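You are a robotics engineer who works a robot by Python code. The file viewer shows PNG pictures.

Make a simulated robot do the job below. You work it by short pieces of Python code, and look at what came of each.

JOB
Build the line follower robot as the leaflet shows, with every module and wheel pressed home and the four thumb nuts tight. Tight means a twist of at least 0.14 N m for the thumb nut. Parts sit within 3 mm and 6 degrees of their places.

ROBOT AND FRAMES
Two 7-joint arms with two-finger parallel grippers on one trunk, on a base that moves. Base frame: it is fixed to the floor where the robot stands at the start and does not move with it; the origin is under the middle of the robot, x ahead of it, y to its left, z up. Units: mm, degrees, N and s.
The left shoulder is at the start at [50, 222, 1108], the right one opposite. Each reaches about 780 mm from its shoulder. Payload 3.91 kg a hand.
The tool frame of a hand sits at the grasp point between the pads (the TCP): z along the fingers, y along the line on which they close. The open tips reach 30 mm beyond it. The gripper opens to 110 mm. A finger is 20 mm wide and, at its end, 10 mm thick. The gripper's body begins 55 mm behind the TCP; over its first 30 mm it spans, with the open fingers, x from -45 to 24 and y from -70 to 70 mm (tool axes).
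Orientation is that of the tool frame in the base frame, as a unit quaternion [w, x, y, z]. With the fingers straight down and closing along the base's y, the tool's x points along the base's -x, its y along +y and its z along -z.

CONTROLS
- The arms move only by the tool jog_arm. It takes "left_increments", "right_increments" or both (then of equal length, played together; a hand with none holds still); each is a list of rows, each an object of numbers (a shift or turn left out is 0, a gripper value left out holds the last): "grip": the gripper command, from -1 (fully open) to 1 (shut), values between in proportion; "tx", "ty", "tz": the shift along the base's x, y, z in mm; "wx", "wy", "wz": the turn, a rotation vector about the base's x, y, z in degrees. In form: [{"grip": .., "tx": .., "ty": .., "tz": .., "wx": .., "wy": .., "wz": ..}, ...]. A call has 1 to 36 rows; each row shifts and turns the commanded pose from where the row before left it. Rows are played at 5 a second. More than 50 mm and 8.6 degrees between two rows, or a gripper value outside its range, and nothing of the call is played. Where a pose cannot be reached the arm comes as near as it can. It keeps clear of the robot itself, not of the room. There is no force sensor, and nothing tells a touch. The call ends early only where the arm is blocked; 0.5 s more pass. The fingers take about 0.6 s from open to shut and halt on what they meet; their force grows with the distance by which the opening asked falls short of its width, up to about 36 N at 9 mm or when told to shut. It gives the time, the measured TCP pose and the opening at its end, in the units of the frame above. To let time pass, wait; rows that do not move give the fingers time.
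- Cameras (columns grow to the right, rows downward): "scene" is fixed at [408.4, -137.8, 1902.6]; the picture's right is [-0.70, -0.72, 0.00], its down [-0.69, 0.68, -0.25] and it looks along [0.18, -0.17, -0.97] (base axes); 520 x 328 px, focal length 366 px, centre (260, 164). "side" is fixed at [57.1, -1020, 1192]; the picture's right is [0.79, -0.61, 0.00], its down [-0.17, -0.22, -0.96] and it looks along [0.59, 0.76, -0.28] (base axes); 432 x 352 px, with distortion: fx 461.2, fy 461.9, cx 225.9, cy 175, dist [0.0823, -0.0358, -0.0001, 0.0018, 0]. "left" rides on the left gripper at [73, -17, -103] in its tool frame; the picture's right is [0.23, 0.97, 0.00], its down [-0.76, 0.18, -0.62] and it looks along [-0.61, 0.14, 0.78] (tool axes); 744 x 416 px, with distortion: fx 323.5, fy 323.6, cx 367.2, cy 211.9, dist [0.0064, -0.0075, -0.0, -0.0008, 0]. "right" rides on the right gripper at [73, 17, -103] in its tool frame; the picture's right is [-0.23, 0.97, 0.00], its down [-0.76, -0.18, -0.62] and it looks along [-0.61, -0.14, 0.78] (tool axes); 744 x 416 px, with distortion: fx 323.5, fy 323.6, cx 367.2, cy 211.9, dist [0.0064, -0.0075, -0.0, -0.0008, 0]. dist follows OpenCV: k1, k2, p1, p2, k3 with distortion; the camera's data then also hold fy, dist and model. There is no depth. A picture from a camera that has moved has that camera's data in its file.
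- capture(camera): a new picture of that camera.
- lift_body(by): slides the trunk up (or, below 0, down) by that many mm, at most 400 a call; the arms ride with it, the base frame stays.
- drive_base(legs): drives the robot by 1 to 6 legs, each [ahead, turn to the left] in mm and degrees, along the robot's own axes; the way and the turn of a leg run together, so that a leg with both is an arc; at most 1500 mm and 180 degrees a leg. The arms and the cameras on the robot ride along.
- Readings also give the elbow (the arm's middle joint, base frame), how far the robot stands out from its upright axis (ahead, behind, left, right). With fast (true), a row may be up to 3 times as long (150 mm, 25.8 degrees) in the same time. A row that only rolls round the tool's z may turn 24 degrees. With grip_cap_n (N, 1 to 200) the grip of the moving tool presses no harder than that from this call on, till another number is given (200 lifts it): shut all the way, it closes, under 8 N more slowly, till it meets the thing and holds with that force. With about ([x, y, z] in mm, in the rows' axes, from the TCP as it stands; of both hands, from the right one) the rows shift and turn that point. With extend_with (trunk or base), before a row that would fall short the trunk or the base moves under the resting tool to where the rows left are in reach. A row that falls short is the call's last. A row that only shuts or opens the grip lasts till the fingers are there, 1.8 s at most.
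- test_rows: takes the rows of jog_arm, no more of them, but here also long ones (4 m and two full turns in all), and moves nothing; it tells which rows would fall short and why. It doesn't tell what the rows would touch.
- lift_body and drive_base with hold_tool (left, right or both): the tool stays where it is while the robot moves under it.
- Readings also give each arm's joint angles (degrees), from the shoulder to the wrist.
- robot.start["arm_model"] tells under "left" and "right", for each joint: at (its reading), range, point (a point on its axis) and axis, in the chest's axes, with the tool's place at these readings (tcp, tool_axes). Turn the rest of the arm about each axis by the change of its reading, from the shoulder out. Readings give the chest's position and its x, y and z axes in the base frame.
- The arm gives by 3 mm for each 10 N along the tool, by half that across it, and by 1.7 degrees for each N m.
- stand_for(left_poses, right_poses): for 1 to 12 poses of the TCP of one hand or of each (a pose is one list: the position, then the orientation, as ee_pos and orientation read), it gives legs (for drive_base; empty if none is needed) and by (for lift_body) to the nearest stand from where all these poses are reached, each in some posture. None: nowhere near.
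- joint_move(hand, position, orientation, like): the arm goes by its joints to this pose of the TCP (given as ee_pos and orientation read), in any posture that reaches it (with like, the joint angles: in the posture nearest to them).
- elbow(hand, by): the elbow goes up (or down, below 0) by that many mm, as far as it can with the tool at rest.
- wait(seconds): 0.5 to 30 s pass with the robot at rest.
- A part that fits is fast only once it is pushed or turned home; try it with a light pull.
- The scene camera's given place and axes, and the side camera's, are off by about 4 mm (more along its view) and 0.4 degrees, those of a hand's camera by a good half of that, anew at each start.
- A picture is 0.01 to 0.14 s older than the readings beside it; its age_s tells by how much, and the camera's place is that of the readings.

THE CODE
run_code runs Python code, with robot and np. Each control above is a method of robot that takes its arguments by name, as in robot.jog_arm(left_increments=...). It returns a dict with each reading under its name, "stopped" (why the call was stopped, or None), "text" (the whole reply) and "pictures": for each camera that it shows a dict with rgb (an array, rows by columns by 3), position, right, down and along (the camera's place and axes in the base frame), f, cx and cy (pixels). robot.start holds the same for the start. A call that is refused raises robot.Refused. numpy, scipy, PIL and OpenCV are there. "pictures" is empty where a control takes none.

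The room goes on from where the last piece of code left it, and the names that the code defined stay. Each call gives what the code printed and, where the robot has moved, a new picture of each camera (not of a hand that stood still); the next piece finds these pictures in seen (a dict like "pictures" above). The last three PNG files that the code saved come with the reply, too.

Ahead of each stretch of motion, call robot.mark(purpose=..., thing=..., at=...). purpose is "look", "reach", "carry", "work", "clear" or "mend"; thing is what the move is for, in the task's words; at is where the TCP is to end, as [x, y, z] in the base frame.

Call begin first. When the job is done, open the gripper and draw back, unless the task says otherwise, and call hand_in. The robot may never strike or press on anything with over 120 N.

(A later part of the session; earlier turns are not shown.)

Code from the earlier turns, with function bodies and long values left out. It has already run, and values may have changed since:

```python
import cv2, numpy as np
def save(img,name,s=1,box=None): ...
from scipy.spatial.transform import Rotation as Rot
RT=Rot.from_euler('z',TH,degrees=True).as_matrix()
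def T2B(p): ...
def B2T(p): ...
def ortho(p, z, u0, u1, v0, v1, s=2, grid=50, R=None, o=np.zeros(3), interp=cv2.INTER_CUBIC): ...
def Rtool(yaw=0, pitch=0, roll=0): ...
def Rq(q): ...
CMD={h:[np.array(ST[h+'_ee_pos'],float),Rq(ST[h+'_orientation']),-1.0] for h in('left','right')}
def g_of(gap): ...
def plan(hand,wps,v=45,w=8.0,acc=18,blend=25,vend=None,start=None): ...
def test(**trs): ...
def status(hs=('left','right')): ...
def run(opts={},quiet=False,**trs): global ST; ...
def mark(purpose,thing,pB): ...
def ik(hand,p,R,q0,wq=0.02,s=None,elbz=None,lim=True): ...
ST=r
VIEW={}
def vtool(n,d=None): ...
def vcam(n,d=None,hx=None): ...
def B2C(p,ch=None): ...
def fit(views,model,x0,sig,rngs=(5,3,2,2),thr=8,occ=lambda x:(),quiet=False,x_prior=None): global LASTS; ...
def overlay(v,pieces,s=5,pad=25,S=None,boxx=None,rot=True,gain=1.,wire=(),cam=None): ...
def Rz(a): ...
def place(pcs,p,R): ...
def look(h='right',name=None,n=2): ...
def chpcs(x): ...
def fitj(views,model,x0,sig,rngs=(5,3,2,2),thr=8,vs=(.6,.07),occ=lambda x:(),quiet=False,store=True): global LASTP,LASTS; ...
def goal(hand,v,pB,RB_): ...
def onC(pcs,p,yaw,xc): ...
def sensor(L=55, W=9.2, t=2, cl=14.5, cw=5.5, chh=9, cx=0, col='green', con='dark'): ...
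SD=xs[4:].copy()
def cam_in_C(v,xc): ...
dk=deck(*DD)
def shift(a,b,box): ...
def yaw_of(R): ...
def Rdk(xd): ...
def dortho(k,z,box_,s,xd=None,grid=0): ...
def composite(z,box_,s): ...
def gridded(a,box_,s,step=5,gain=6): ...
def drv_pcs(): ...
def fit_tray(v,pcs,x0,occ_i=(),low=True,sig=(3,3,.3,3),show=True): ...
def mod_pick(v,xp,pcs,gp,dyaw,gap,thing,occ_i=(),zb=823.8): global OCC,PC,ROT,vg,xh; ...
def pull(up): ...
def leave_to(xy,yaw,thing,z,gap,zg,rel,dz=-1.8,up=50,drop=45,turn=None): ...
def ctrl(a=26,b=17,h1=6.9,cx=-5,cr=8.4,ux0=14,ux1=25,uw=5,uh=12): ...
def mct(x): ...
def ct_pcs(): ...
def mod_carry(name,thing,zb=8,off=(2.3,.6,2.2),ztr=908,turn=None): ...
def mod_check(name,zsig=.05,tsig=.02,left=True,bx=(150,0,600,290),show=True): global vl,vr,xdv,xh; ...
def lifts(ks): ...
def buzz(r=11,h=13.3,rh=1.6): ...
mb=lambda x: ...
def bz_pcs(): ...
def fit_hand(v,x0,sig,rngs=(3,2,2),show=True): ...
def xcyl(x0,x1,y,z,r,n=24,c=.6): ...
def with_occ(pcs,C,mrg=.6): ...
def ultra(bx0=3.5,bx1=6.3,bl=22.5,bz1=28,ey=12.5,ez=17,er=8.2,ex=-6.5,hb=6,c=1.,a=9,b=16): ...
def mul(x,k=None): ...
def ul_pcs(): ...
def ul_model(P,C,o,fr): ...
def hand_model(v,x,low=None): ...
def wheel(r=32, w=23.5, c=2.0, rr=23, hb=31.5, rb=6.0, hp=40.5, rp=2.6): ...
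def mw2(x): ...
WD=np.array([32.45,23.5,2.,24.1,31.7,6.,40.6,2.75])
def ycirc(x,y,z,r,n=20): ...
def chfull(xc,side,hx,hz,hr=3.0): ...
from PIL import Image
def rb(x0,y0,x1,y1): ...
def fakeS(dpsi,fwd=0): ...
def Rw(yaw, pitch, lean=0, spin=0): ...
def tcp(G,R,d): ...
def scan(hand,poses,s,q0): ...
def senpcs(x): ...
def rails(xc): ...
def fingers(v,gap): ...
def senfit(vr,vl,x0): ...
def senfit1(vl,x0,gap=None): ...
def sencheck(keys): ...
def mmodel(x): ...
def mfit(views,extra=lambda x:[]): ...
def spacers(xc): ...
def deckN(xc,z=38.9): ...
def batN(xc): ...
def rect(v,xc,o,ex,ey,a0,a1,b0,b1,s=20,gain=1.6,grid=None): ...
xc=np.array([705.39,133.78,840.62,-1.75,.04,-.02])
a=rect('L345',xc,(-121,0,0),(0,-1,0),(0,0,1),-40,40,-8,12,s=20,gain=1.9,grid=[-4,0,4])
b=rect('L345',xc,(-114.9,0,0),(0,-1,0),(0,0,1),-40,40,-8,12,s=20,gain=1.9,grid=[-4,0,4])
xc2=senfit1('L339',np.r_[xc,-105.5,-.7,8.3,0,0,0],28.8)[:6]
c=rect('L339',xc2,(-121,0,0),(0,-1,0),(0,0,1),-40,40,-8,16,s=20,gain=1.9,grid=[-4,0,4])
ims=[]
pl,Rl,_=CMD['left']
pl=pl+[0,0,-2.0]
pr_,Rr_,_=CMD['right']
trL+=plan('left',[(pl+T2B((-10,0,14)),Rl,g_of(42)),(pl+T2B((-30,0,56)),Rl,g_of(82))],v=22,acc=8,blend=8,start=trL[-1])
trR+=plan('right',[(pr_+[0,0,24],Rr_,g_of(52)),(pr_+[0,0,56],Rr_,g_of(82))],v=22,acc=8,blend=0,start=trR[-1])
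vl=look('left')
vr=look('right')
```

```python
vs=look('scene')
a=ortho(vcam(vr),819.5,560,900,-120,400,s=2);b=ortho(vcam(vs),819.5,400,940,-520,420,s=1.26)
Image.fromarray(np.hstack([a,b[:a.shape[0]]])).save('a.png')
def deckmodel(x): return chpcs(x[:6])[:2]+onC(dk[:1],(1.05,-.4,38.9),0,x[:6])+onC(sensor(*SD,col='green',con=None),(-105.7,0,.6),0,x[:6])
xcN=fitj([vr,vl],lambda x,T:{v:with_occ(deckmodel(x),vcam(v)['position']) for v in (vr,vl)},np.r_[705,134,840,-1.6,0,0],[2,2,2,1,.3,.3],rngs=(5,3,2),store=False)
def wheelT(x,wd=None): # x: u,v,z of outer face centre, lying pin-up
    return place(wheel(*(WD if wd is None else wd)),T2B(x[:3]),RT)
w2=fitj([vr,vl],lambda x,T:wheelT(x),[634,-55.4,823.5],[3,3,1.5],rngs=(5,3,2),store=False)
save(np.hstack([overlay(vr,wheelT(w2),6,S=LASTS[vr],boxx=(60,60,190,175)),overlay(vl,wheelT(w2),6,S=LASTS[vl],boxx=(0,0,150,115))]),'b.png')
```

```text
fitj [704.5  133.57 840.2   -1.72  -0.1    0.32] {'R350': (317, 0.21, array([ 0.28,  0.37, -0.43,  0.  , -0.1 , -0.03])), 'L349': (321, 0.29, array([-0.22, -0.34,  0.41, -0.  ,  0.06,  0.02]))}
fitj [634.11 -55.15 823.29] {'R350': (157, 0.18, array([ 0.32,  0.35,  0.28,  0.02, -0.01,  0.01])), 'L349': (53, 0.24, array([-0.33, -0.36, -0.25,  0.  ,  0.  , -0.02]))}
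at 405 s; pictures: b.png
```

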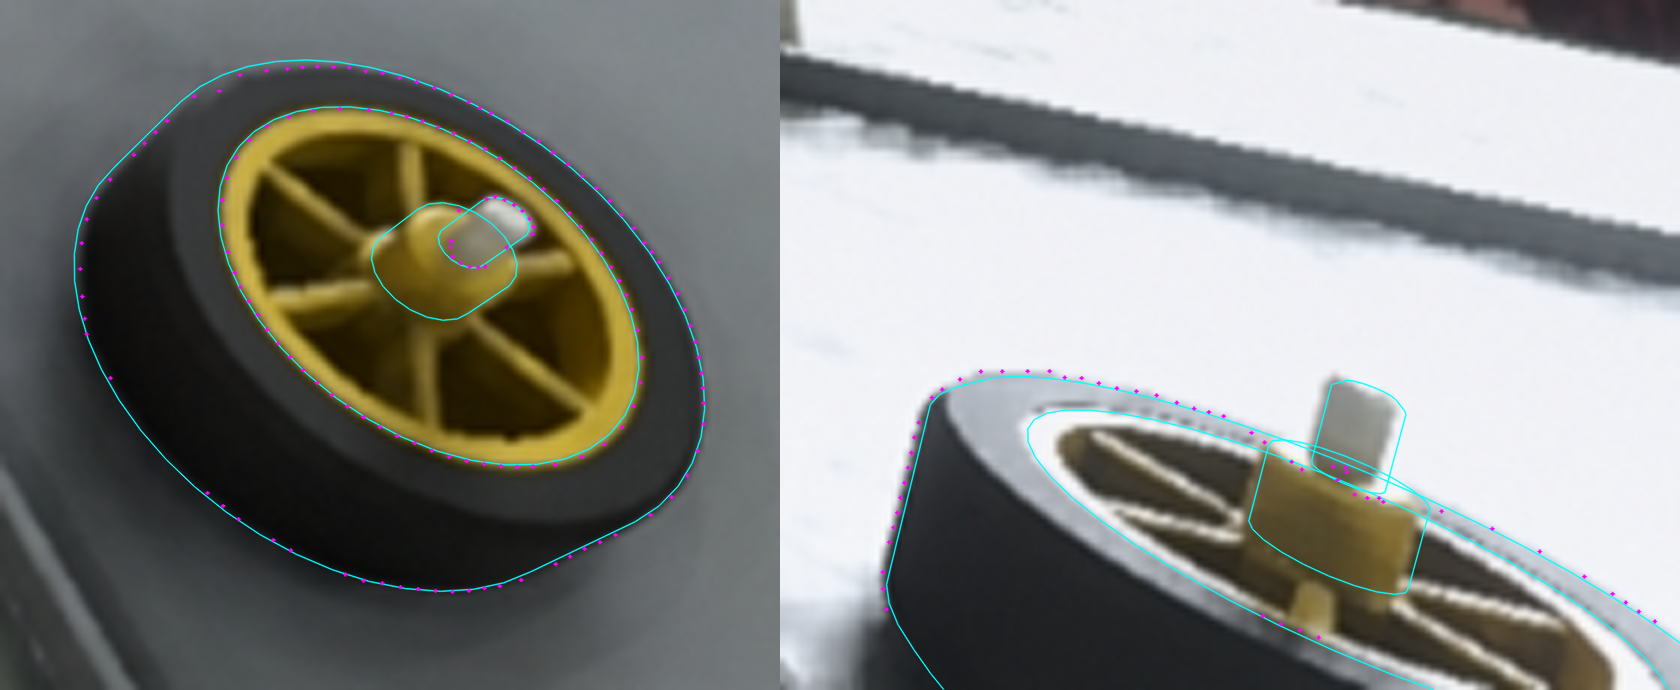

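View /workdir/runs/start0/a.png

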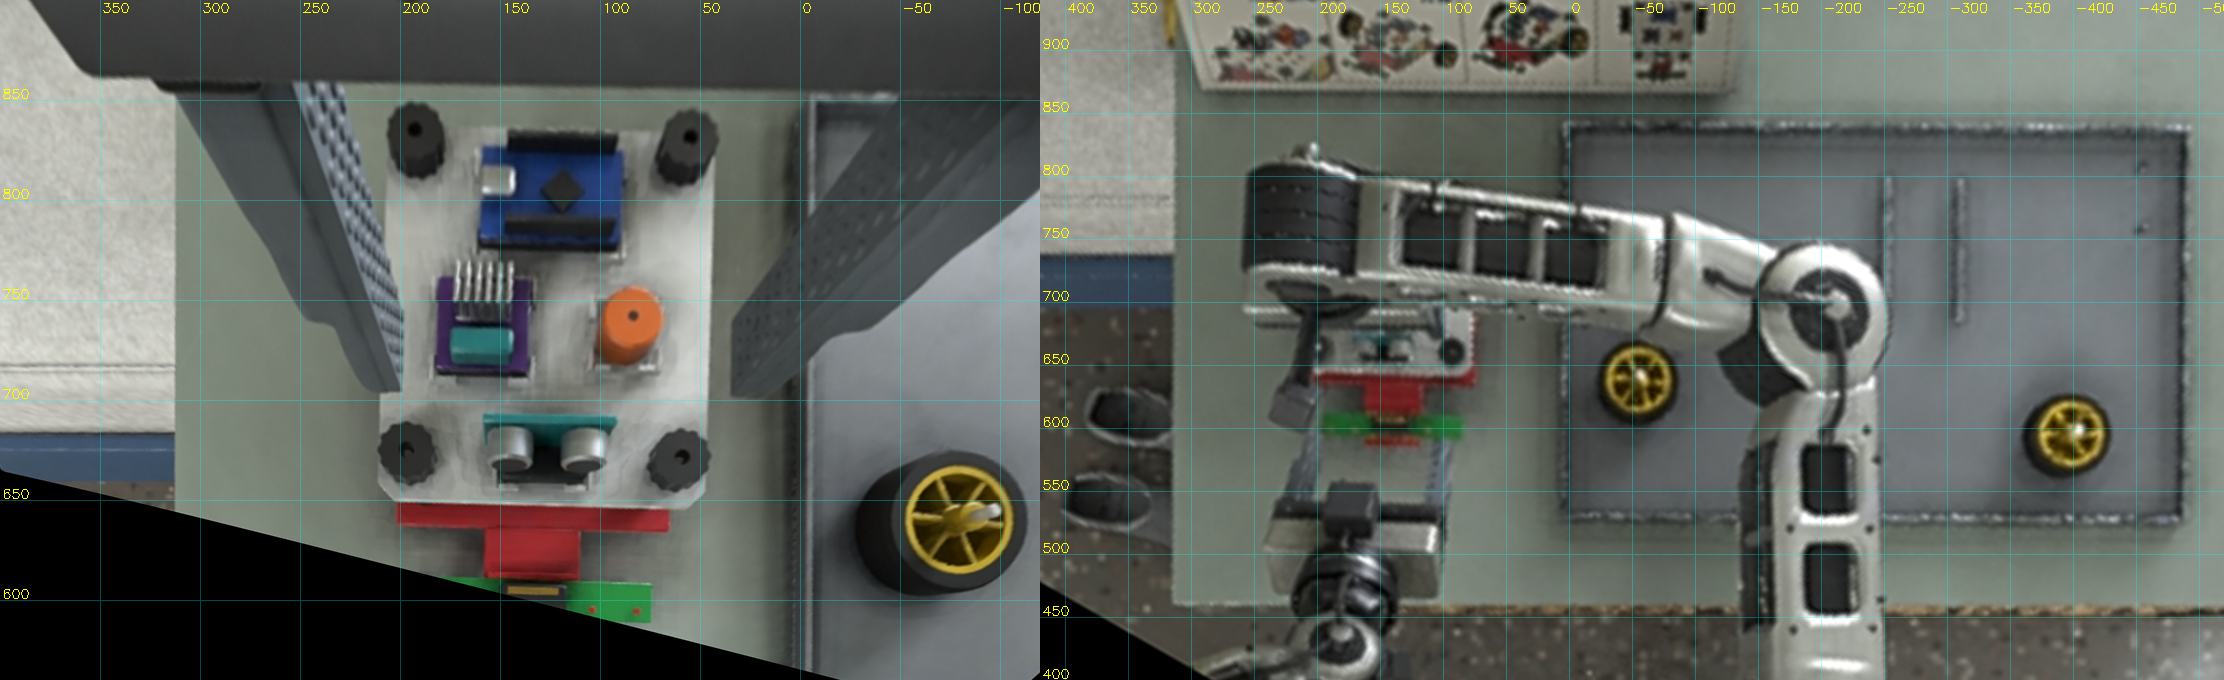

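```python
b=np.r_[ST['robot x, y, heading'][:2],0]
mark('reach','wheels',b+Rz(-31)@(CMD['right'][0]-b))
r=robot.drive_base(legs=[[0,-31]]);print(r['text']);ST=r
for h in CMD: CMD[h]=[np.array(r[h+'_ee_pos'],float),Rq(r[h+'_orientation']),CMD[h][2]]
status()
```

```text
time_s: 407.4
left_ee_pos: [518.0, -229.2, 926.8]
left_orientation: [0.373, 0.365, 0.837, -0.165]
left_finger_gap: 81.8
left_joint angles: [114.0, -2.6, -119.5, 111.4, 43.0, -50.3, 106.1]
left_elbow: [498.8, 103.8, 1218.6]
right_ee_pos: [588.4, -300.9, 978.0]
right_orientation: [-0.001, 0.394, 0.919, -0.002]
right_finger_gap: 81.6
right_joint angles: [86.5, 38.8, -73.5, 90.7, 87.4, -104.5, 87.3]
right_elbow: [367.1, -466.5, 1097.5]
trunk travel left (down, up): [-348.0, 134.0]
robot x, y, heading: [143.2, -27.0, -10.5]
stands out: [537.0, 293.0, 293.0, 464.0]
chest position: [145.2, -27.5, 1105.6]
chest axes: [[0.9839, -0.179, 0.0001], [0.179, 0.9839, 0.0001], [-0.0001, -0.0001, 1.0]]
left T [559.21 -90.24 926.8 ] read-cmd [0. 0. 0.] rot [0. 0. 0.] gap 81.8 q [114.0, -2.6, -119.5, 111.4, 43.0, -50.3, 106.1]
right T [ 645.5  -141.73  978.  ] read-cmd [0. 0. 0.] rot [0. 0. 0.] gap 81.6 q [86.5, 38.8, -73.5, 90.7, 87.4, -104.5, 87.3]
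at 407 s; pictures: scene, right, left, side
```

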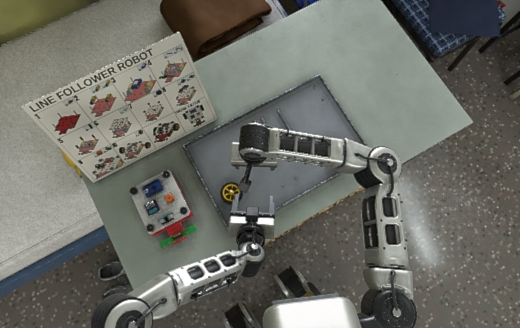

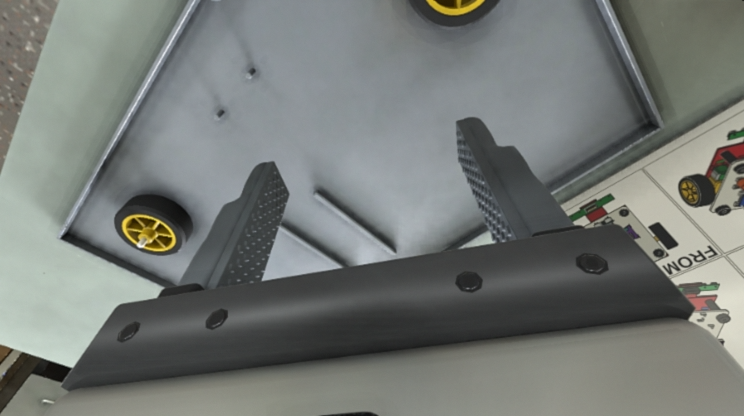

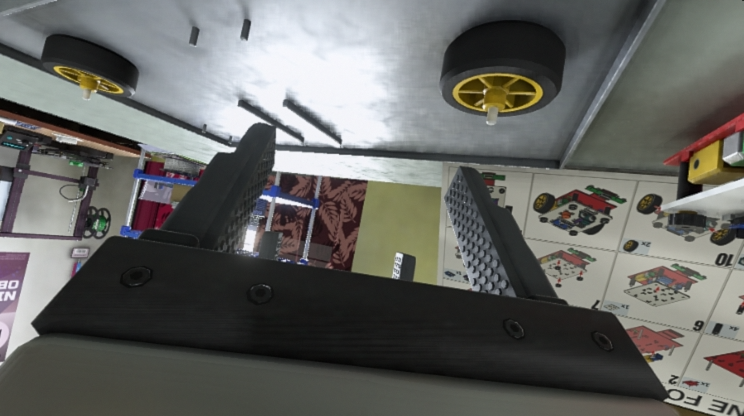

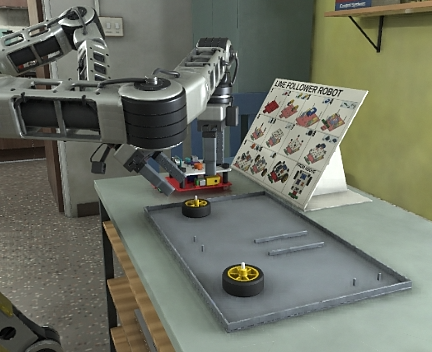

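```python
vl=look('left');vr=look('right')
w2=fitj([vr,vl],lambda x,T:wheelT(x),[634,-55.4,823.5],[4,4,2],rngs=(10,6,3,2),store=False,occ=lambda x:[]);S2=LASTS
w1=fitj([vr,vl],lambda x,T:wheelT(x),[591.4,-388.9,823.5],[4,4,2],rngs=(8,5,3,2),store=False);S1=LASTS
save(np.vstack([np.hstack([overlay(vr,wheelT(w1),5,S=S1[vr],boxx=(85,170,225,290)),overlay(vl,wheelT(w1),5,S=S1[vl],boxx=(20,10,160,130))]),np.hstack([overlay(vr,wheelT(w2),5,S=S2[vr],boxx=(385,0,525,120)),overlay(vl,wheelT(w2),5,S=S2[vl],boxx=(432,10,572,130))])]),'b.png')
```

```text
fitj [633.62 -54.98 823.44] {'R353': (35, 0.19, array([-0.1 ,  0.02,  0.17,  0.  , -0.  ,  0.  ])), 'L352': (180, 0.18, array([ 0.1 , -0.03, -0.16, -0.02,  0.04,  0.  ]))}
fitj [ 592.04 -389.21  823.75] {'R353': (119, 0.22, array([ 0.17,  0.18, -0.3 ,  0.04, -0.02,  0.  ])), 'L352': (123, 0.25, array([-0.18, -0.17,  0.28,  0.04,  0.01, -0.01]))}
at 407 s; pictures: b.png
```

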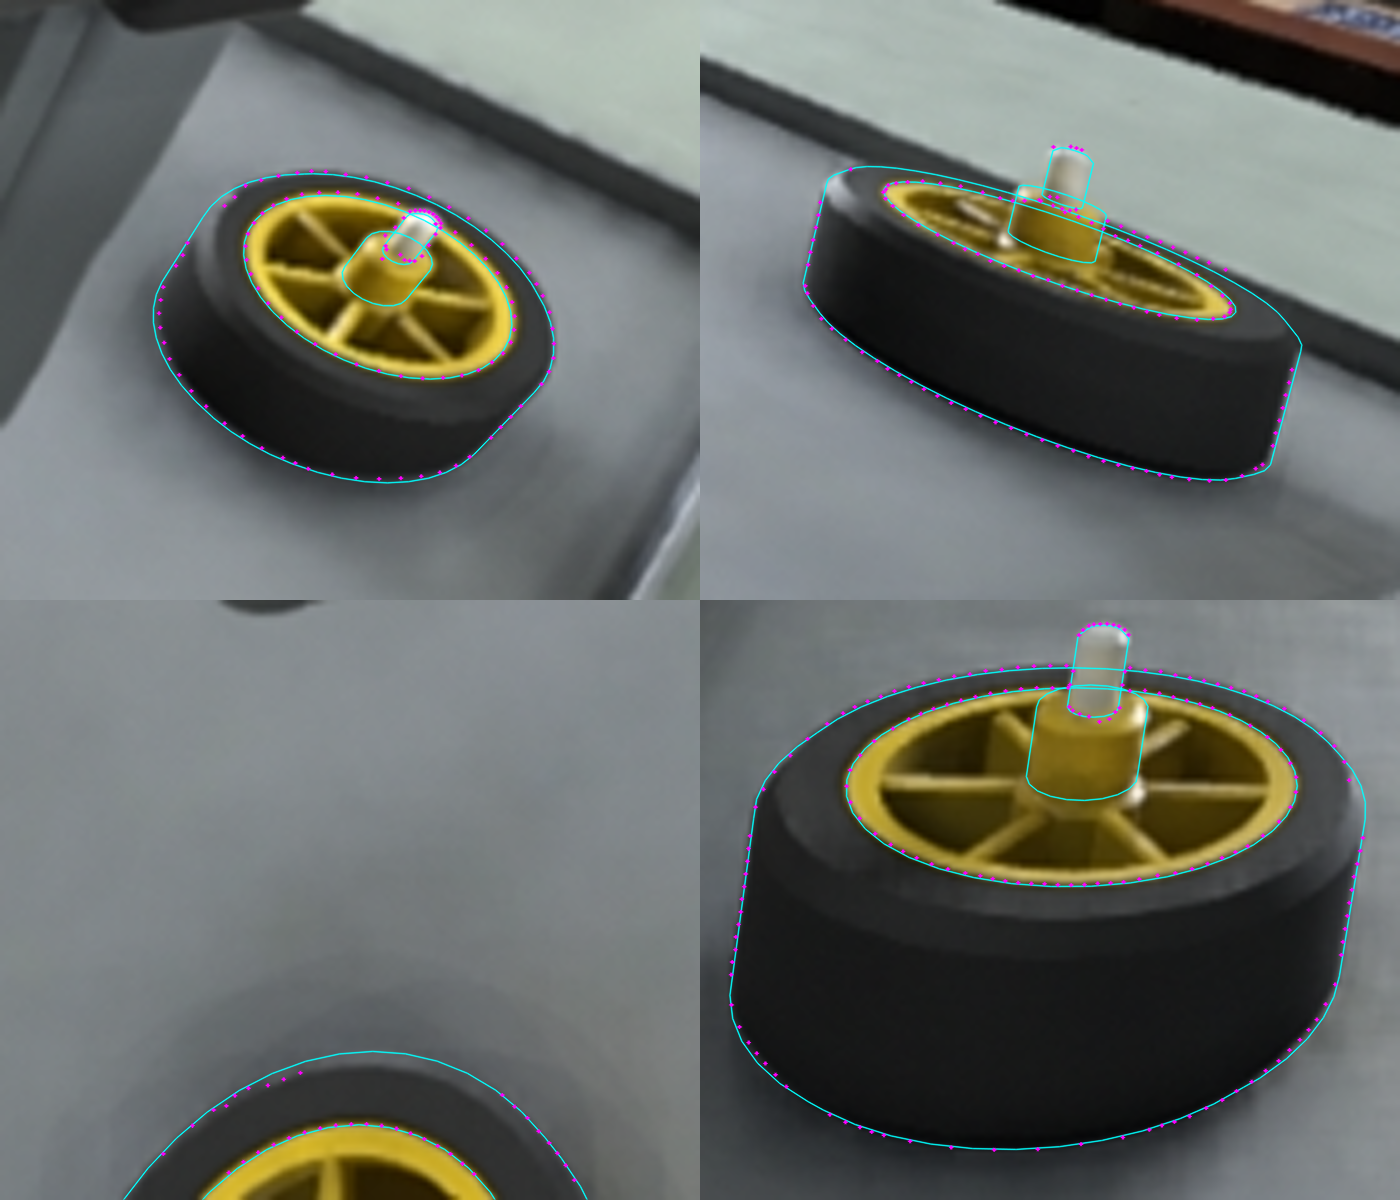

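```python
W2=np.array([633.8,-55.1,823.4]);W1=np.array([591.8,-389.1,823.7]);CH=np.array([704.5,133.6,840.2,-1.7])
def bpts(x0,x1,y0,y1,z0,z1,st=10):
    g=[np.linspace(a,b,max(2,int(np.ceil(abs(b-a)/st))+1)) for a,b in((x0,x1),(y0,y1),(z0,z1))];P=np.stack(np.meshgrid(*g,indexing='ij'),-1).reshape(-1,3)
    on=((P==[x0,y0,z0])|(P==[x1,y1,z1])).any(1);return P[on]
BODY=np.vstack([bpts(-24,24,-70,70,-120,-55),bpts(-47,-24,-25,25,-100,-55),bpts(24,98,-42,42,-130,-85),bpts(-45,45,-45,45,-235,-120)])
def handpts(p,R,g):
    gp=(1-g)*55;F=np.vstack([np.vstack([bpts(-10,10,s*gp/2,s*(gp/2+10),0,30,5),bpts(-10,10,s*gp/2,s*(gp/2+14),-55,0,7)]) for s in(-1,1)])
    return F@R.T+p,BODY@R.T+p
def boxd(P,lo,hi): return np.linalg.norm(np.maximum(np.maximum(np.array(lo)-P,P-np.array(hi)),0),axis=1).min()
def chd(PB):
    P=B2C(PB);return min(boxd(P,(-73,-63.2,-20),(73,63.2,39)),boxd(P,(-69,-62,39),(71,62,52)),boxd(P,(-70,-25,39),(60,45,66)),boxd(P,(-121,-56,-6),(-73,56,12)))
from scipy.spatial import cKDTree
def clear(**trs):
    n=max(len(t) for t in trs.values());trs={h:list(t)+[t[-1]]*(n-len(t)) for h,t in trs.items()};out={}
    def upd(k,v,i):
        if k not in out or v<out[k][0]: out[k]=(round(float(v),1),i)
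    for i in range(n):
        A={h:handpts(*t[i]) for h,t in trs.items()}
        for h,(F,Bd) in A.items():
            upd(h+' finger z',F[:,2].min(),i);upd(h+' body z',Bd[:,2].min(),i);upd(h+' finger-chassis',chd(F),i);upd(h+' body-chassis',chd(Bd),i);upd(h+' leaflet',865-B2T(np.vstack([F,Bd]))[:,0].max(),i)
        if len(A)==2: upd('hands',cKDTree(np.vstack(A['left'])).query(np.vstack(A['right']))[0].min(),i)
    print(n,'rows',out)
RPL=Rtool(95,-40);RPR=Rtool(-90,-43)
GL=W2+[0,0,15];GR=W1+[0,0,15]
preL=tcp(GL,RPL,23+42);preR=tcp(GR,RPR,23+42)
trL=plan('left',[(preL,RPL,g_of(82))],w=8.4)
trR=plan('right',[((CMD['right'][0]+preR)/2+[0,0,20],Rtool(-60,-20),g_of(82)),(preR,RPR,g_of(82))],w=8.4,blend=60)
clear(left=trL,right=trR);print(len(trL),len(trR));print(test(left=trL,right=trR)['text'])
q=np.array(ST['left_joint angles'])
for p,R,g in trL[::2]: q,e=ik('left',p,R,q,wq=.05);print(q.round(0),round(e,1),B2T(R[:,2]).round(2))
```

```text
20 rows {'left finger z': (850.7, 13), 'left body z': (900.1, 19), 'left finger-chassis': (49.5, 19), 'left body-chassis': (15.6, 19), 'left leaflet': (166.6, 19), 'right finger z': (857.5, 19), 'right body z': (894.4, 10), 'right finger-chassis': (183.8, 0), 'right body-chassis': (207.3, 0), 'right leaflet': (143.3, 3), 'hands': (58.4, 0)}
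20 11
every row is in reach
[ 114.   -3. -119.  111.   44.  -50.  107.] 0.0 [ 0.62 -0.4  -0.68]
[ 112.   -0. -117.  108.   52.  -50.  110.] 0.0 [ 0.58 -0.36 -0.73]
[ 109.    2. -114.  105.   61.  -49.  113.] 0.0 [ 0.51 -0.34 -0.79]
[ 106.    5. -112.  102.   69.  -49.  117.] 0.0 [ 0.43 -0.34 -0.84]
[ 103.    8. -109.   99.   77.  -49.  120.] 0.0 [ 0.35 -0.35 -0.87]
[  99.   11. -107.   95.   85.  -49.  123.] 0.0 [ 0.26 -0.39 -0.88]
[  96.   13. -104.   92.   92.  -48.  128.] 0.0 [ 0.19 -0.44 -0.88]
[  93.   16. -102.   89.   98.  -48.  132.] 0.0 [ 0.12 -0.5  -0.86]
[  89.   18. -100.   86.  105.  -47.  138.] 0.0 [ 0.08 -0.57 -0.82]
[ 86.  20. -98.  84. 109. -46. 143.] 0.0 [ 0.06 -0.63 -0.77]
at 407 s; pictures: scene, side
```

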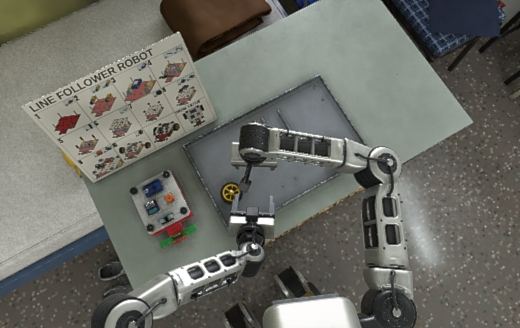

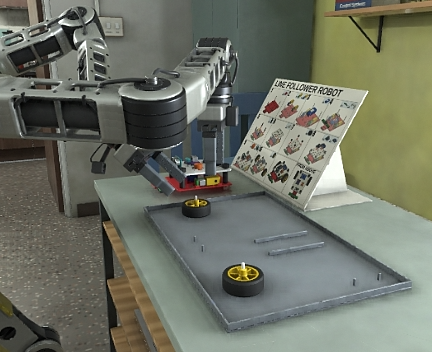

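```python
from scipy.spatial.transform import Slerp
def Rmid(A,B_,t): return Slerp([0,1],Rot.from_matrix([A,B_]))(t).as_matrix()
def wd(P,W): # distance of points to a lying wheel
    Q=B2T(P)-W;r=np.hypot(Q[:,0],Q[:,1])
    return min(np.hypot(np.maximum(r-32.5,0),np.maximum(Q[:,2]-23.5,0)).min(),np.hypot(np.maximum(r-6,0),np.maximum(Q[:,2]-40.6,0)).min())
trL=plan('left',[(T2B((612,-32,915)),Rmid(CMD['left'][1],RPL,.62),g_of(82)),(preL,RPL,g_of(82))],w=8.4,blend=60)
clear(left=trL,right=trR);print([round(wd(handpts(*t)[0],W2)) for t in trL],[round(wd(handpts(*t)[0],W1)) for t in trR])
gL=tcp(GL,RPL,23);gR=tcp(GR,RPR,23)
# stand poses
def standR(Rp,yaw0,sg,spin): # wheel's axle from +z to the chassis side, then spun about z
    return RT@Rz(spin)@Rot.from_euler('x',90*sg,degrees=True).as_matrix()@Rz(90*sg-yaw0)@RT.T@Rp
RSL=standR(RPL,95,1,-25);RSR=standR(RPR,-90,-1,15)
print(yaw_of(RSL),B2T(RSL[:,2]),B2T(RSR[:,2]))
SL=np.array([548,205,819.5+32.45]);SR=np.array([600,-335,823.7+32.45])
def lean(R,a): return RT@Rot.from_euler('y',-a,degrees=True).as_matrix()@RT.T@R
tL=trL+plan('left',[(gL,RPL,None)],start=trL[-1])+plan('left',[(gL+[0,0,30],Rmid(RPL,RSL,.05),None),(tcp((552,40,900),Rmid(RPL,RSL,.45),23),Rmid(RPL,RSL,.45),None),(tcp(SL+[0,0,25],RSL,23),Rmid(RPL,RSL,.97),None),(tcp(SL,RSL,23),RSL,None)],start=(gL,RPL,g_of(65)),w=8.4,blend=30)
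tR=trR+[trR[-1]]*(len(trL)-len(trR))+plan('right',[(gR,RPR,None)],start=trR[-1])+plan('right',[(tcp(GR+[0,5,28],RPR,23),Rmid(RPR,RSR,.1),None),(tcp(SR+[0,0,18],RSR,23),Rmid(RPR,RSR,.9),None),(tcp(SR,RSR,23),RSR,None)],start=(gR,RPR,g_of(65)),w=8.4,blend=30)
clear(left=tL[len(trL):],right=tR[len(trL):]);print(len(tL),len(tR),test(left=tL,right=tR)['text'])
for h,t in(('left',tL),('right',tR)):
    q=np.array(ST[h+'_joint angles'])
    for i,(p,R,g) in enumerate(t):
        q,e=ik(h,p,R,q,wq=.05)
        if i%5==0 or i==len(t)-1: print(h,i,q.round(0),round(e,1))
```

```text
20 rows {'left finger z': (857.2, 16), 'left body z': (900.1, 19), 'left finger-chassis': (49.5, 19), 'left body-chassis': (15.6, 19), 'left leaflet': (166.6, 19), 'right finger z': (857.5, 19), 'right body z': (894.4, 10), 'right finger-chassis': (183.8, 0), 'right body-chassis': (207.3, 0), 'right leaflet': (143.3, 3), 'hands': (58.1, 0)}
[44, 42, 39, 37, 34, 33, 32, 32, 31, 31, 31, 31, 30, 29, 28, 27, 25, 24, 22, 22] [188, 168, 139, 114, 91, 70, 51, 33, 23, 20, 22]
65.0 [ 0.32  0.69 -0.64] [ 0.19 -0.71 -0.68]
17 rows {'left finger z': (826.6, 2), 'left body z': (846.3, 16), 'left finger-chassis': (0.0, 15), 'left body-chassis': (15.4, 2), 'left leaflet': (164.2, 2), 'right finger z': (826.8, 2), 'right body z': (858.1, 15), 'right finger-chassis': (334.5, 15), 'right body-chassis': (218.9, 15), 'right leaflet': (201.7, 7), 'hands': (114.4, 16)}
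37 36 every row is in reach
left 0 [ 114.   -3. -119.  111.   44.  -50.  107.] 0.0
left 5 [ 108.    5. -113.  104.   66.  -49.  114.] 0.0
left 10 [ 101.   12. -107.   95.   88.  -49.  120.] 0.0
left 15 [  92.   17. -102.   87.  104.  -47.  133.] 0.0
left 20 [  86.   19. -100.   83.  111.  -44.  143.] 0.0
left 25 [  96.   14. -106.   87.  106.  -52.  152.] 0.0
left 30 [ 114.   11. -117.  105.   99.  -74.  161.] 0.0
left 35 [ 115.    1. -136.  112.   84.  -86.  163.] 0.0
left 36 [ 113.   -0. -138.  110.   83.  -87.  165.] 0.0
right 0 [  86.   40.  -73.   91.   88. -105.   88.] 0.0
right 5 [ 75.  66. -67.  84. 107. -99.  88.] 0.0
right 10 [ 61.  76. -67.  61. 129. -92.  76.] 0.0
right 15 [ 61.  76. -67.  61. 129. -92.  76.] 0.0
right 20 [ 60.  76. -68.  62. 129. -90.  76.] 0.0
right 25 [ 63.  80. -68.  83. 113. -82.  91.] 0.0
right 30 [ 70.  71. -73. 108.  70. -95. 121.] 0.0
right 35 [  73.   55.  -90.  112.   43. -115.  132.] 0.0
at 407 s; pictures: scene, side
```

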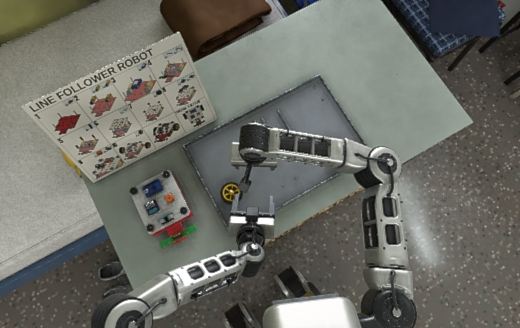

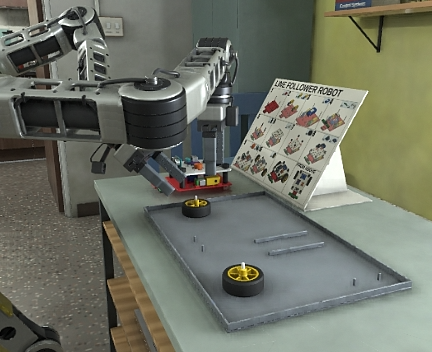

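```python
mark('reach','wheels',gR);run(left=trL,right=trR)
vl=look('left');vr=look('right')
w2=fit([vl],wheelT,W2,[4,4,1.],rngs=(10,6,3,2));S2=LASTS
w1=fit([vr],wheelT,W1,[4,4,1.],rngs=(10,6,3,2));S1=LASTS
for h,v in(('left',vl),('right',vr)): print(h,B2T(vtool(v)[0]-CMD[h][0]))
save(np.hstack([overlay(vl,wheelT(w2),3,S=S2[vl],boxx=(220,0,520,250)),overlay(vr,wheelT(w1),3,S=S1[vr],boxx=(220,0,520,250))]),'b.png')
```

```text
left T [630.09 -11.27 888.4 ] read-cmd [-0.07  2.21  0.21] rot [-0.04 -0.24  0.29] gap 81.8 q [86.2, 20.6, -99.2, 83.7, 111.1, -44.4, 142.4]
right T [ 589.85 -434.02  885.5 ] read-cmd [-1.95 -0.59 -0.74] rot [0.17 0.04 0.03] gap 81.6 q [56.6, 75.6, -62.8, 60.8, 127.7, -91.9, 75.5]
Traceback (most recent call last):
  File "code207", line 4, in <module>
    w2=fit([vl],wheelT,W2,[4,4,1.],rngs=(10,6,3,2));S2=LASTS
  File "code31", line 61, in fit
    S={v:measure(v,model(x),rg,thr=thr,occ=occ(x)) for v in views}
         ~~~~~~~^^^^^^^^^^^^^^^^^^^^^^^^^^^^^^^^^^
  File "code31", line 30, in measure
    c=vcam(v) if cam is None else cam;im=VIEW[v]['rgb'].astype(float);m=gmask(v);H,W=m.shape;out=[]
                                                                        ~~~~~^^^
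  File "code31", line 22, in gmask
    cv2.fillPoly(m,[np.array(BODY[V['h']],np.int32)],1)
                             ~~~~^^^^^^^^
IndexError: only integers, slices (`:`), ellipsis (`...`), numpy.newaxis (`None`) and integer or boolean arrays are valid indices
at 412 s; pictures: scene, right, left, side
```

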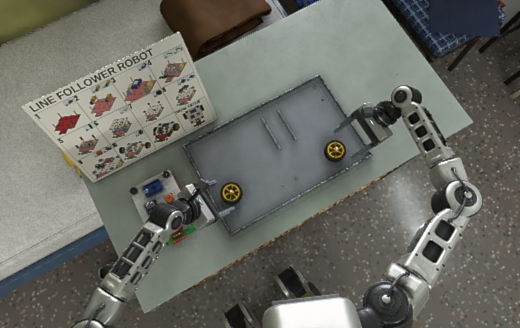

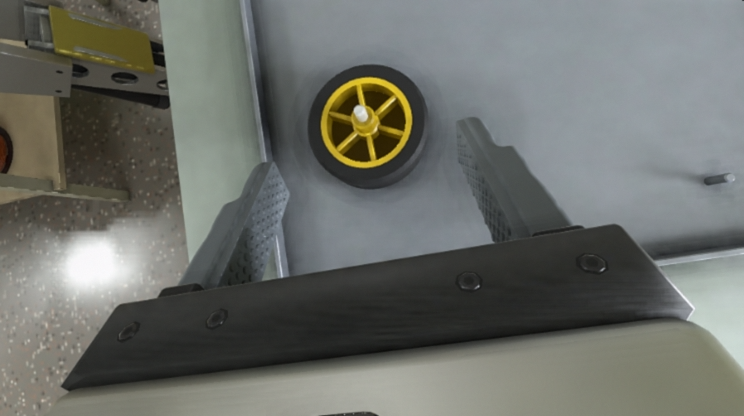

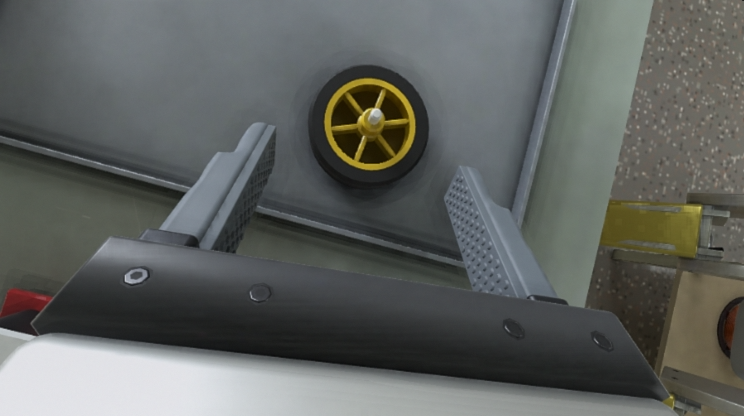

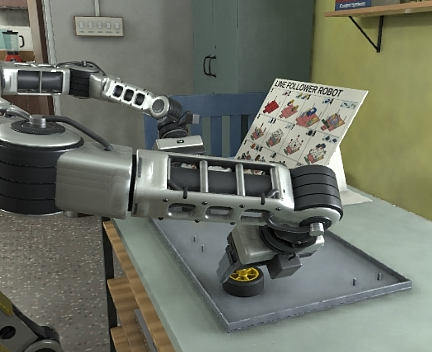

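```python
HB=BODY.copy()
BODY={'right':[(58,386),(116,301),(622,222),(697,312),(744,390),(744,416),(25,416)],'left':[(105,235),(624,311),(672,398),(690,416),(0,416),(0,365),(29,324)]}
def handpts(p,R,g):
    gp=(1-g)*55;F=np.vstack([np.vstack([bpts(-10,10,s*gp/2,s*(gp/2+10),0,30,5),bpts(-10,10,s*gp/2,s*(gp/2+14),-55,0,7)]) for s in(-1,1)])
    return F@R.T+p,HB@R.T+p
w2=fit([vl],wheelT,W2,[4,4,1.],rngs=(10,6,3,2));S2=LASTS
w1=fit([vr],wheelT,W1,[4,4,1.],rngs=(10,6,3,2));S1=LASTS
for h,v in(('left',vl),('right',vr)): print(h,B2T(vtool(v)[0]-CMD[h][0]))
save(np.hstack([overlay(vl,wheelT(w2),3,S=S2[vl],boxx=(220,0,520,250)),overlay(vr,wheelT(w1),3,S=S1[vr],boxx=(220,0,520,250))]),'b.png')
```

```text
fit [633.68 -54.45 823.15] {'L354': (196, 0.21)}
fit [ 591.69 -388.89  822.89] {'R355': (218, 0.21)}
left [-0.25  3.18 -0.13]
right [-1.24 -0.49 -0.79]
at 412 s; pictures: b.png
```

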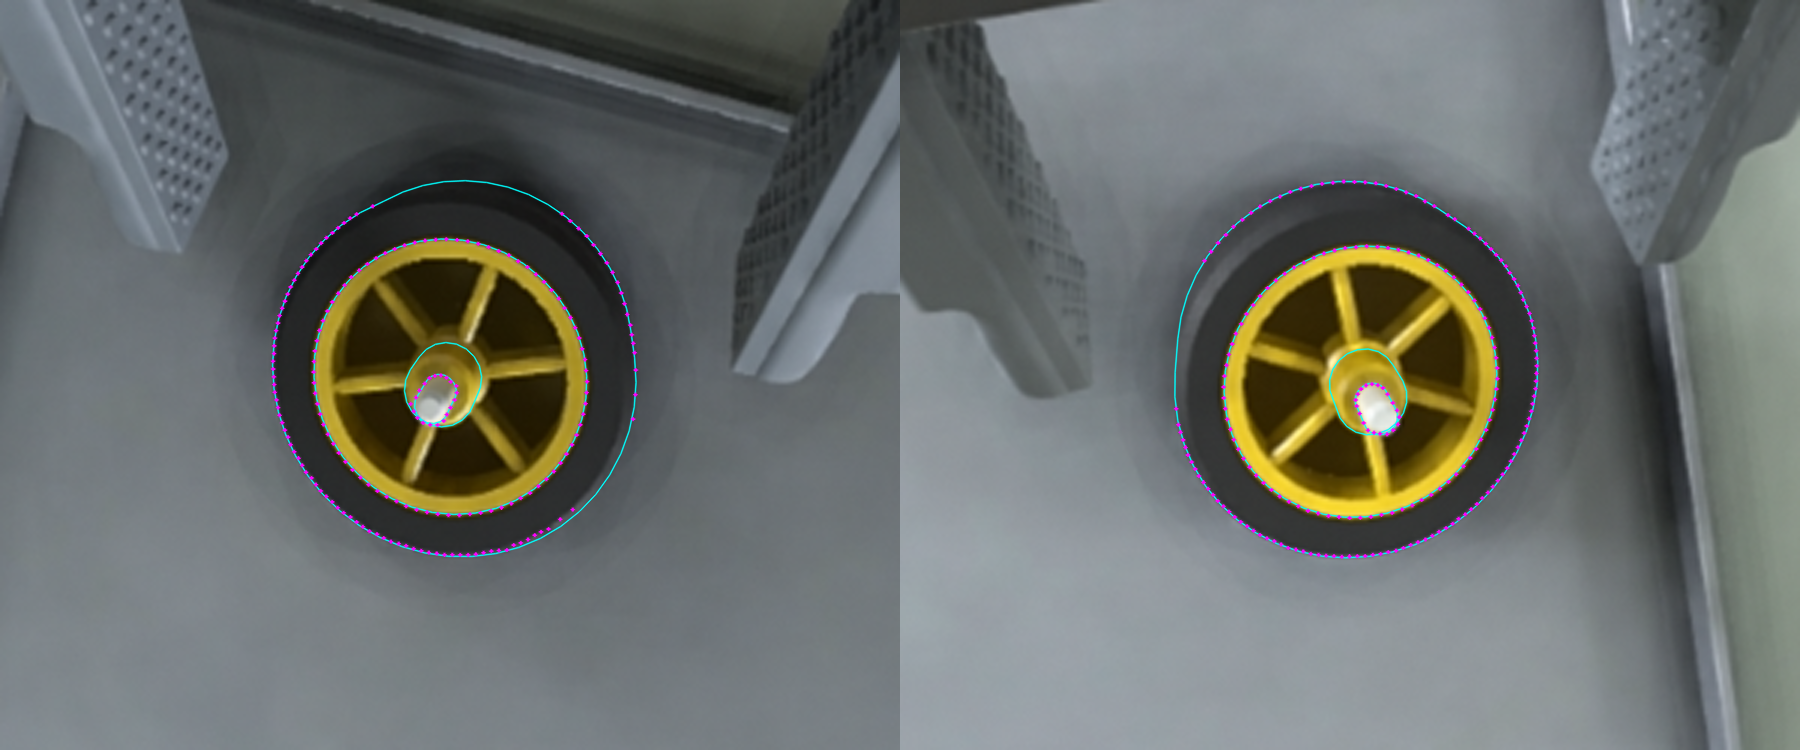

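```python
gL,_=goal('left',vl,tcp(w2+[0,0,15.3],RPL,23),RPL);gR,_=goal('right',vr,tcp(w1+[0,0,15.5],RPR,23),RPR)
trL=plan('left',[(gL,RPL,g_of(76))],v=22,acc=10)+[(gL,RPL,1.0)];trR=plan('right',[(gR,RPR,g_of(76))],v=22,acc=10)+[(gR,RPR,1.0)]
assert len(trL)==len(trR)
mark('reach','wheels',gR);run(left=trL,right=trR)
vl=look('left');vr=look('right')
w2g=fit([vl],wheelT,w2,[4,4,1.],rngs=(6,3,2));S2=LASTS
w1g=fit([vr],wheelT,w1,[4,4,1.],rngs=(6,3,2));S1=LASTS
save(np.hstack([overlay(vl,wheelT(w2g),3,S=S2[vl],boxx=(220,0,520,280)),overlay(vr,wheelT(w1g),3,S=S1[vr],boxx=(220,0,520,280))]),'b.png')
```

```text
left T [634.08 -42.27 856.4 ] read-cmd [1.44 0.64 0.2 ] rot [-0.08 -0.05 -0.13] gap 63.5 q [82.4, 14.5, -100.0, 77.6, 109.2, -42.2, 141.9]
right T [ 592.34 -405.66  854.9 ] read-cmd [-0.58 -1.57 -1.1 ] rot [0.17 0.04 0.03] gap 63.4 q [52.3, 75.1, -63.6, 66.2, 128.8, -84.6, 76.5]
fit [634.25 -54.89 823.42] {'L356': (132, 0.17)}
fit [ 592.11 -389.53  823.6 ] {'R357': (170, 0.14)}
at 414 s; pictures: scene, right, left, side, b.png
```

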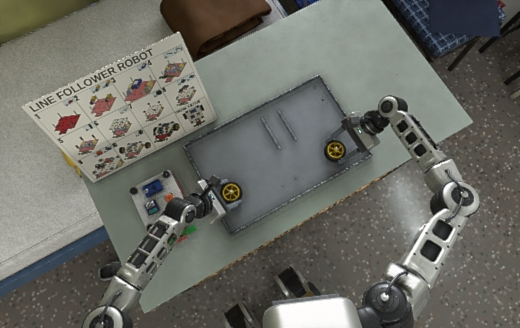

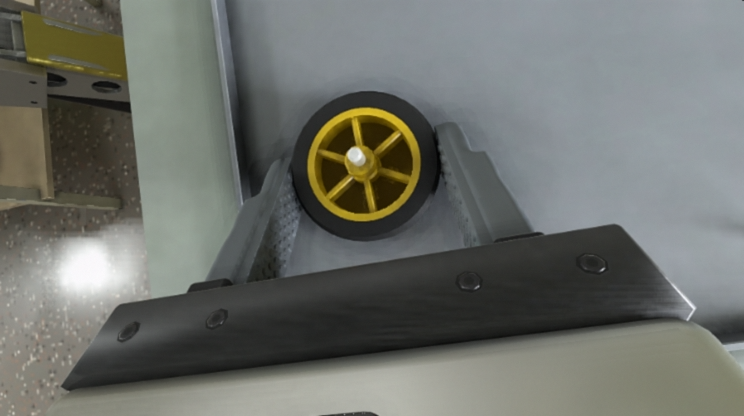

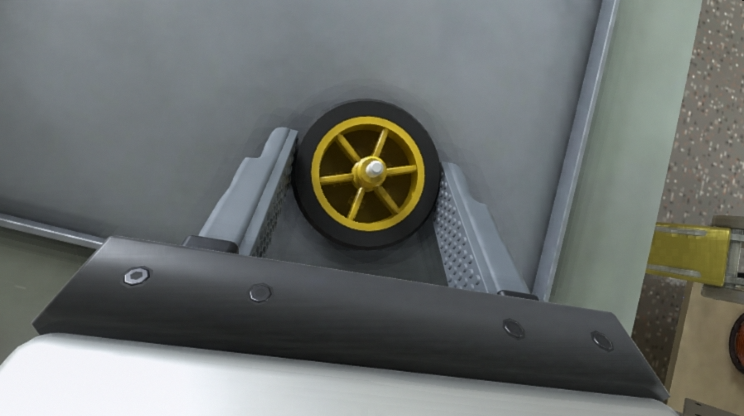

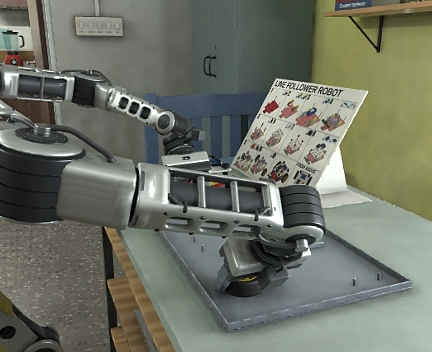

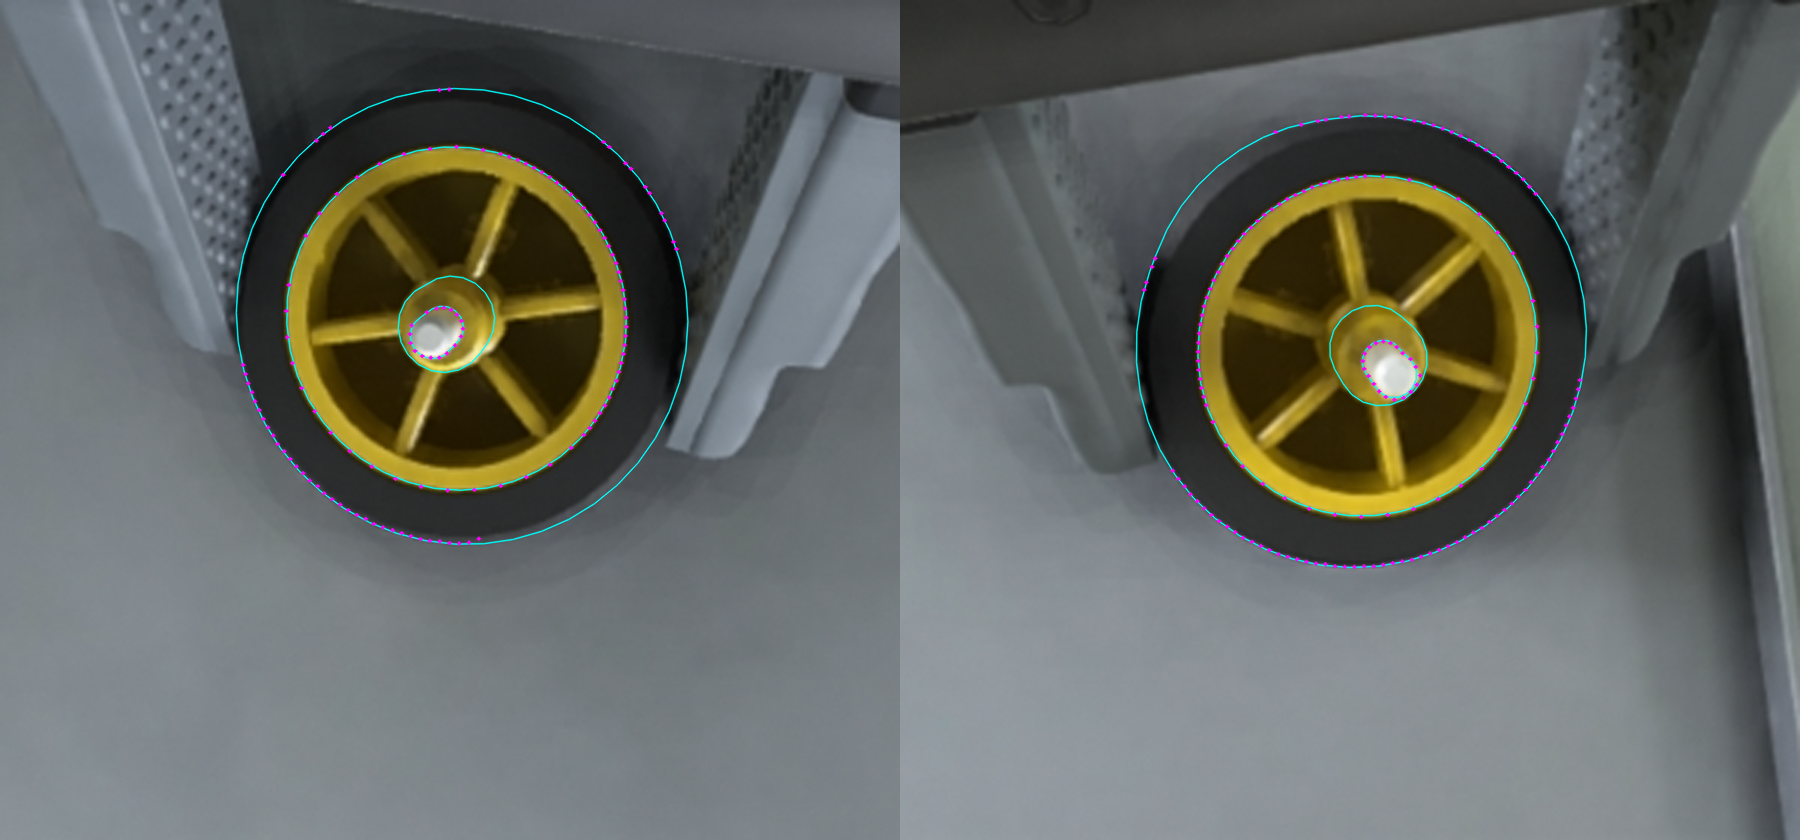

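```python
WM=11.75
def wheelB(c,a): # centre of the tyre and axle direction (toward the pin), base frame
    a=a/np.linalg.norm(a);e=np.cross([.3,.9,.1] if abs(a[2])>.7 else [0,0,1.],a);e/=np.linalg.norm(e);R=np.c_[e,np.cross(a,e),a]
    return place(wheel(*WD),c-WM*a,R)
def wheel_in(T,x): # x: centre in the tool frame, axle pitch about tool y, axle lean toward tool y
    P,R=T;al,be=np.radians(x[3:5]);a=np.array([np.cos(al)*np.cos(be),np.sin(be),-np.sin(al)*np.cos(be)]);return P+R@x[:3],R@a
def fit_wheel(v,x0,sig=(2,1,2,3,1),rngs=(5,3,2),occ=lambda x:()):
    return fit([v],lambda x:with_occ(wheelB(*wheel_in(vtool(v),x)),vcam(v)['position'],-.3),x0,sig,rngs=rngs,occ=occ)
def x_from(v,c,a):
    P,R=vtool(v);ct=(c-P)@R;at=a@R;return np.r_[ct,np.degrees(np.arctan2(-at[2],at[0])),np.degrees(np.arcsin(at[1]))]
XW={}
for h,v,w in(('left',vl,w2g),('right',vr,w1g)):
    x0=x_from(v,T2B(w+[0,0,WM]),np.array([0,0,1.]));print(h,x0);XW[h]=x0;fit_wheel(v,x0)
def hand_for(h,cT,aT,ln=0):
    """tool pose that puts the held wheel's centre at cT (table frame) with its axle along aT; closing axis level (or leaned)"""
    c,a=wheel_in((np.zeros(3),np.eye(3)),XW[h]);y=np.array([0,1.,0]);y=y-a*(a@y);y/=np.linalg.norm(y)
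    A=T2B(aT);A/=np.linalg.norm(A);Y=np.cross([0,0,1.],A);Y/=np.linalg.norm(Y);Y=-Y
    R=np.c_[A,Y,np.cross(A,Y)]@np.c_[a,y,np.cross(a,y)].T
    if ln: R=Rot.from_rotvec(A*np.sign(aT[1])*-ln,degrees=True).as_matrix()@R
    return T2B(cT)-R@c,R
aL=Rz(-25)@[0,-1.,0];aR=Rz(30)@[0,1.,0]
SL=np.array([540,238,820+32.45+.3]);SR=np.array([605,-342,823.6+32.45+.5])
pSL,RSL=hand_for('left',SL,aL);pSR,RSR=hand_for('right',SR,aR);print(B2T(RSL.T).round(2),B2T(RSR.T).round(2))
def via(h,cT,R): return (T2B(cT)-R@XW[h][:3],R,None)
def wheelclear(h,tr):
    zs=[];cs=[]
    for p,R,g in tr:
        P=np.vstack([q[0] for q in wheelB(*wheel_in((p,R),XW[h]))]);zs.append(round(P[:,2].min()));cs.append(round(chd(P)))
    print(h,'wheel low',zs,'to chassis',cs)
trL=plan('left',[via('left',w2g+[-4,2,45],Rmid(RPL,RSL,.06)),via('left',(548,30,897),Rmid(RPL,RSL,.42)),via('left',SL+[-4,-25,26],Rmid(RPL,RSL,.95)),via('left',SL+[0,0,8],RSL),(pSL,RSL,None)],w=8.4,blend=22,vend=7)
trR=plan('right',[via('right',w1g+[1,4,36],Rmid(RPR,RSR,.1)),via('right',SR+[-2,-8,16],Rmid(RPR,RSR,.85)),via('right',SR+[0,0,7],RSR),(pSR,RSR,None)],w=7.4,blend=16,vend=7)
clear(left=trL,right=trR);wheelclear('left',trL);wheelclear('right',trR);print(len(trL),len(trR),test(left=trL,right=trR)['text'])
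```

```text
left [-3.11 -0.03 24.57 49.93 -0.1 ]
fit [-3.06 -0.08 24.39 49.5   0.17] {'L356': (133, 0.09)}
right [-1.82  0.1  25.17 46.84 -0.  ]
fit [-1.73  0.16 24.94 46.34 -0.25] {'R357': (167, 0.13)}
[[-0.27 -0.58 -0.77]
 [-0.91  0.42  0.  ]
 [ 0.32  0.69 -0.64]] [[-0.34  0.59 -0.73]
 [ 0.87  0.5   0.  ]
 [ 0.36 -0.63 -0.68]]
17 rows {'left finger z': (838.8, 0), 'left body z': (845.9, 14), 'left finger-chassis': (41.7, 8), 'left body-chassis': (28.4, 0), 'left leaflet': (165.6, 0), 'right finger z': (832.1, 0), 'right body z': (859.1, 16), 'right finger-chassis': (353.8, 16), 'right body-chassis': (249.6, 16), 'right leaflet': (200.9, 3), 'hands': (148.1, 16)}
left wheel low [835, 853, 857, 860, 865, 867, 862, 856, 852, 849, 847, 844, 834, 825, 820] to chassis [95, 87, 69, 58, 57, 55, 33, 21, 21, 21, 22, 24, 27, 30, 30]
right wheel low [828, 838, 841, 838, 836, 834, 833, 832, 832, 833, 835, 837, 837, 834, 832, 829, 824] to chassis [429, 427, 424, 420, 417, 414, 412, 409, 407, 405, 402, 399, 396, 393, 391, 389, 389]
15 17 every row is in reach
at 414 s; pictures: scene, side
```

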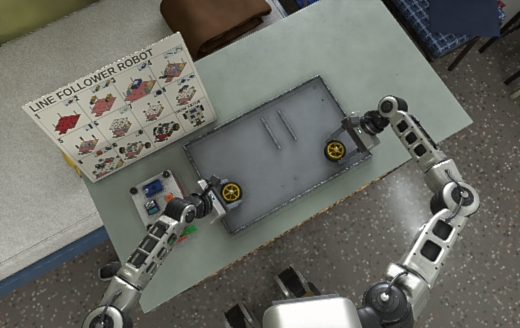

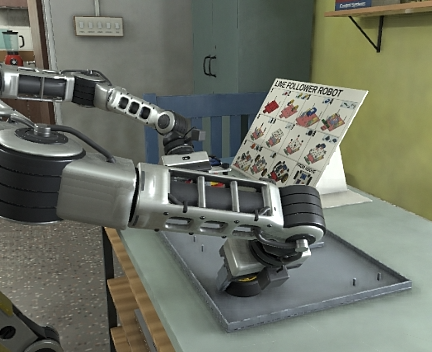

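```python
pSR=pSR+[0,0,1.0]
trR=plan('right',[via('right',w1g+[1,4,42],Rmid(RPR,RSR,.1)),via('right',SR+[-2,-8,22],Rmid(RPR,RSR,.85)),via('right',SR+[0,0,9],RSR),(pSR,RSR,None)],w=8.0,blend=16,vend=7)
t=test(left=trL,right=trR)['text'];assert 'every row' in t
mark('carry','wheels',pSR);run(left=trL,right=trR)
vl=look('left');vr=look('right');ims=[]
for h,v in(('left',vl),('right',vr)):
    XW[h]=fit_wheel(v,XW[h]);c,a=wheel_in(vtool(v),XW[h]);print(h,'centre',B2T(c),'axle',B2T(a).round(3),'off',B2T(vtool(v)[0]-CMD[h][0]))
    ims.append(overlay(v,wheelB(c,a),3,S=LASTS[v],boxx=(220,0,520,280)))
save(np.hstack(ims),'b.png')
```

```text
left T [531.96 221.66 866.  ] read-cmd [ 0.81  2.48 -0.18] rot [-0.   -0.05 -0.26] gap 63.5 q [106.9, 11.4, -133.6, 115.7, 72.5, -94.7, 164.3]
right T [ 592.78 -325.    873.8 ] read-cmd [-2.32  0.07  0.36] rot [ 0.29 -0.04 -0.08] gap 63.2 q [63.6, 61.9, -81.9, 119.7, 31.5, -107.6, 118.8]
fit [-3.06 -0.08 24.51 49.68  0.24] {'L358': (180, 0.1)}
left centre [539.83 240.9  851.96] axle [-0.43 -0.9  -0.  ] off [-0.25  3.05 -0.76]
fit [-1.87  0.11 25.33 46.98 -0.06] {'R359': (180, 0.23)}
right centre [ 603.88 -342.17  856.85] axle [-0.5   0.87  0.01] off [-1.2  -0.09 -0.57]
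at 417 s; pictures: scene, right, left, side, b.png
```

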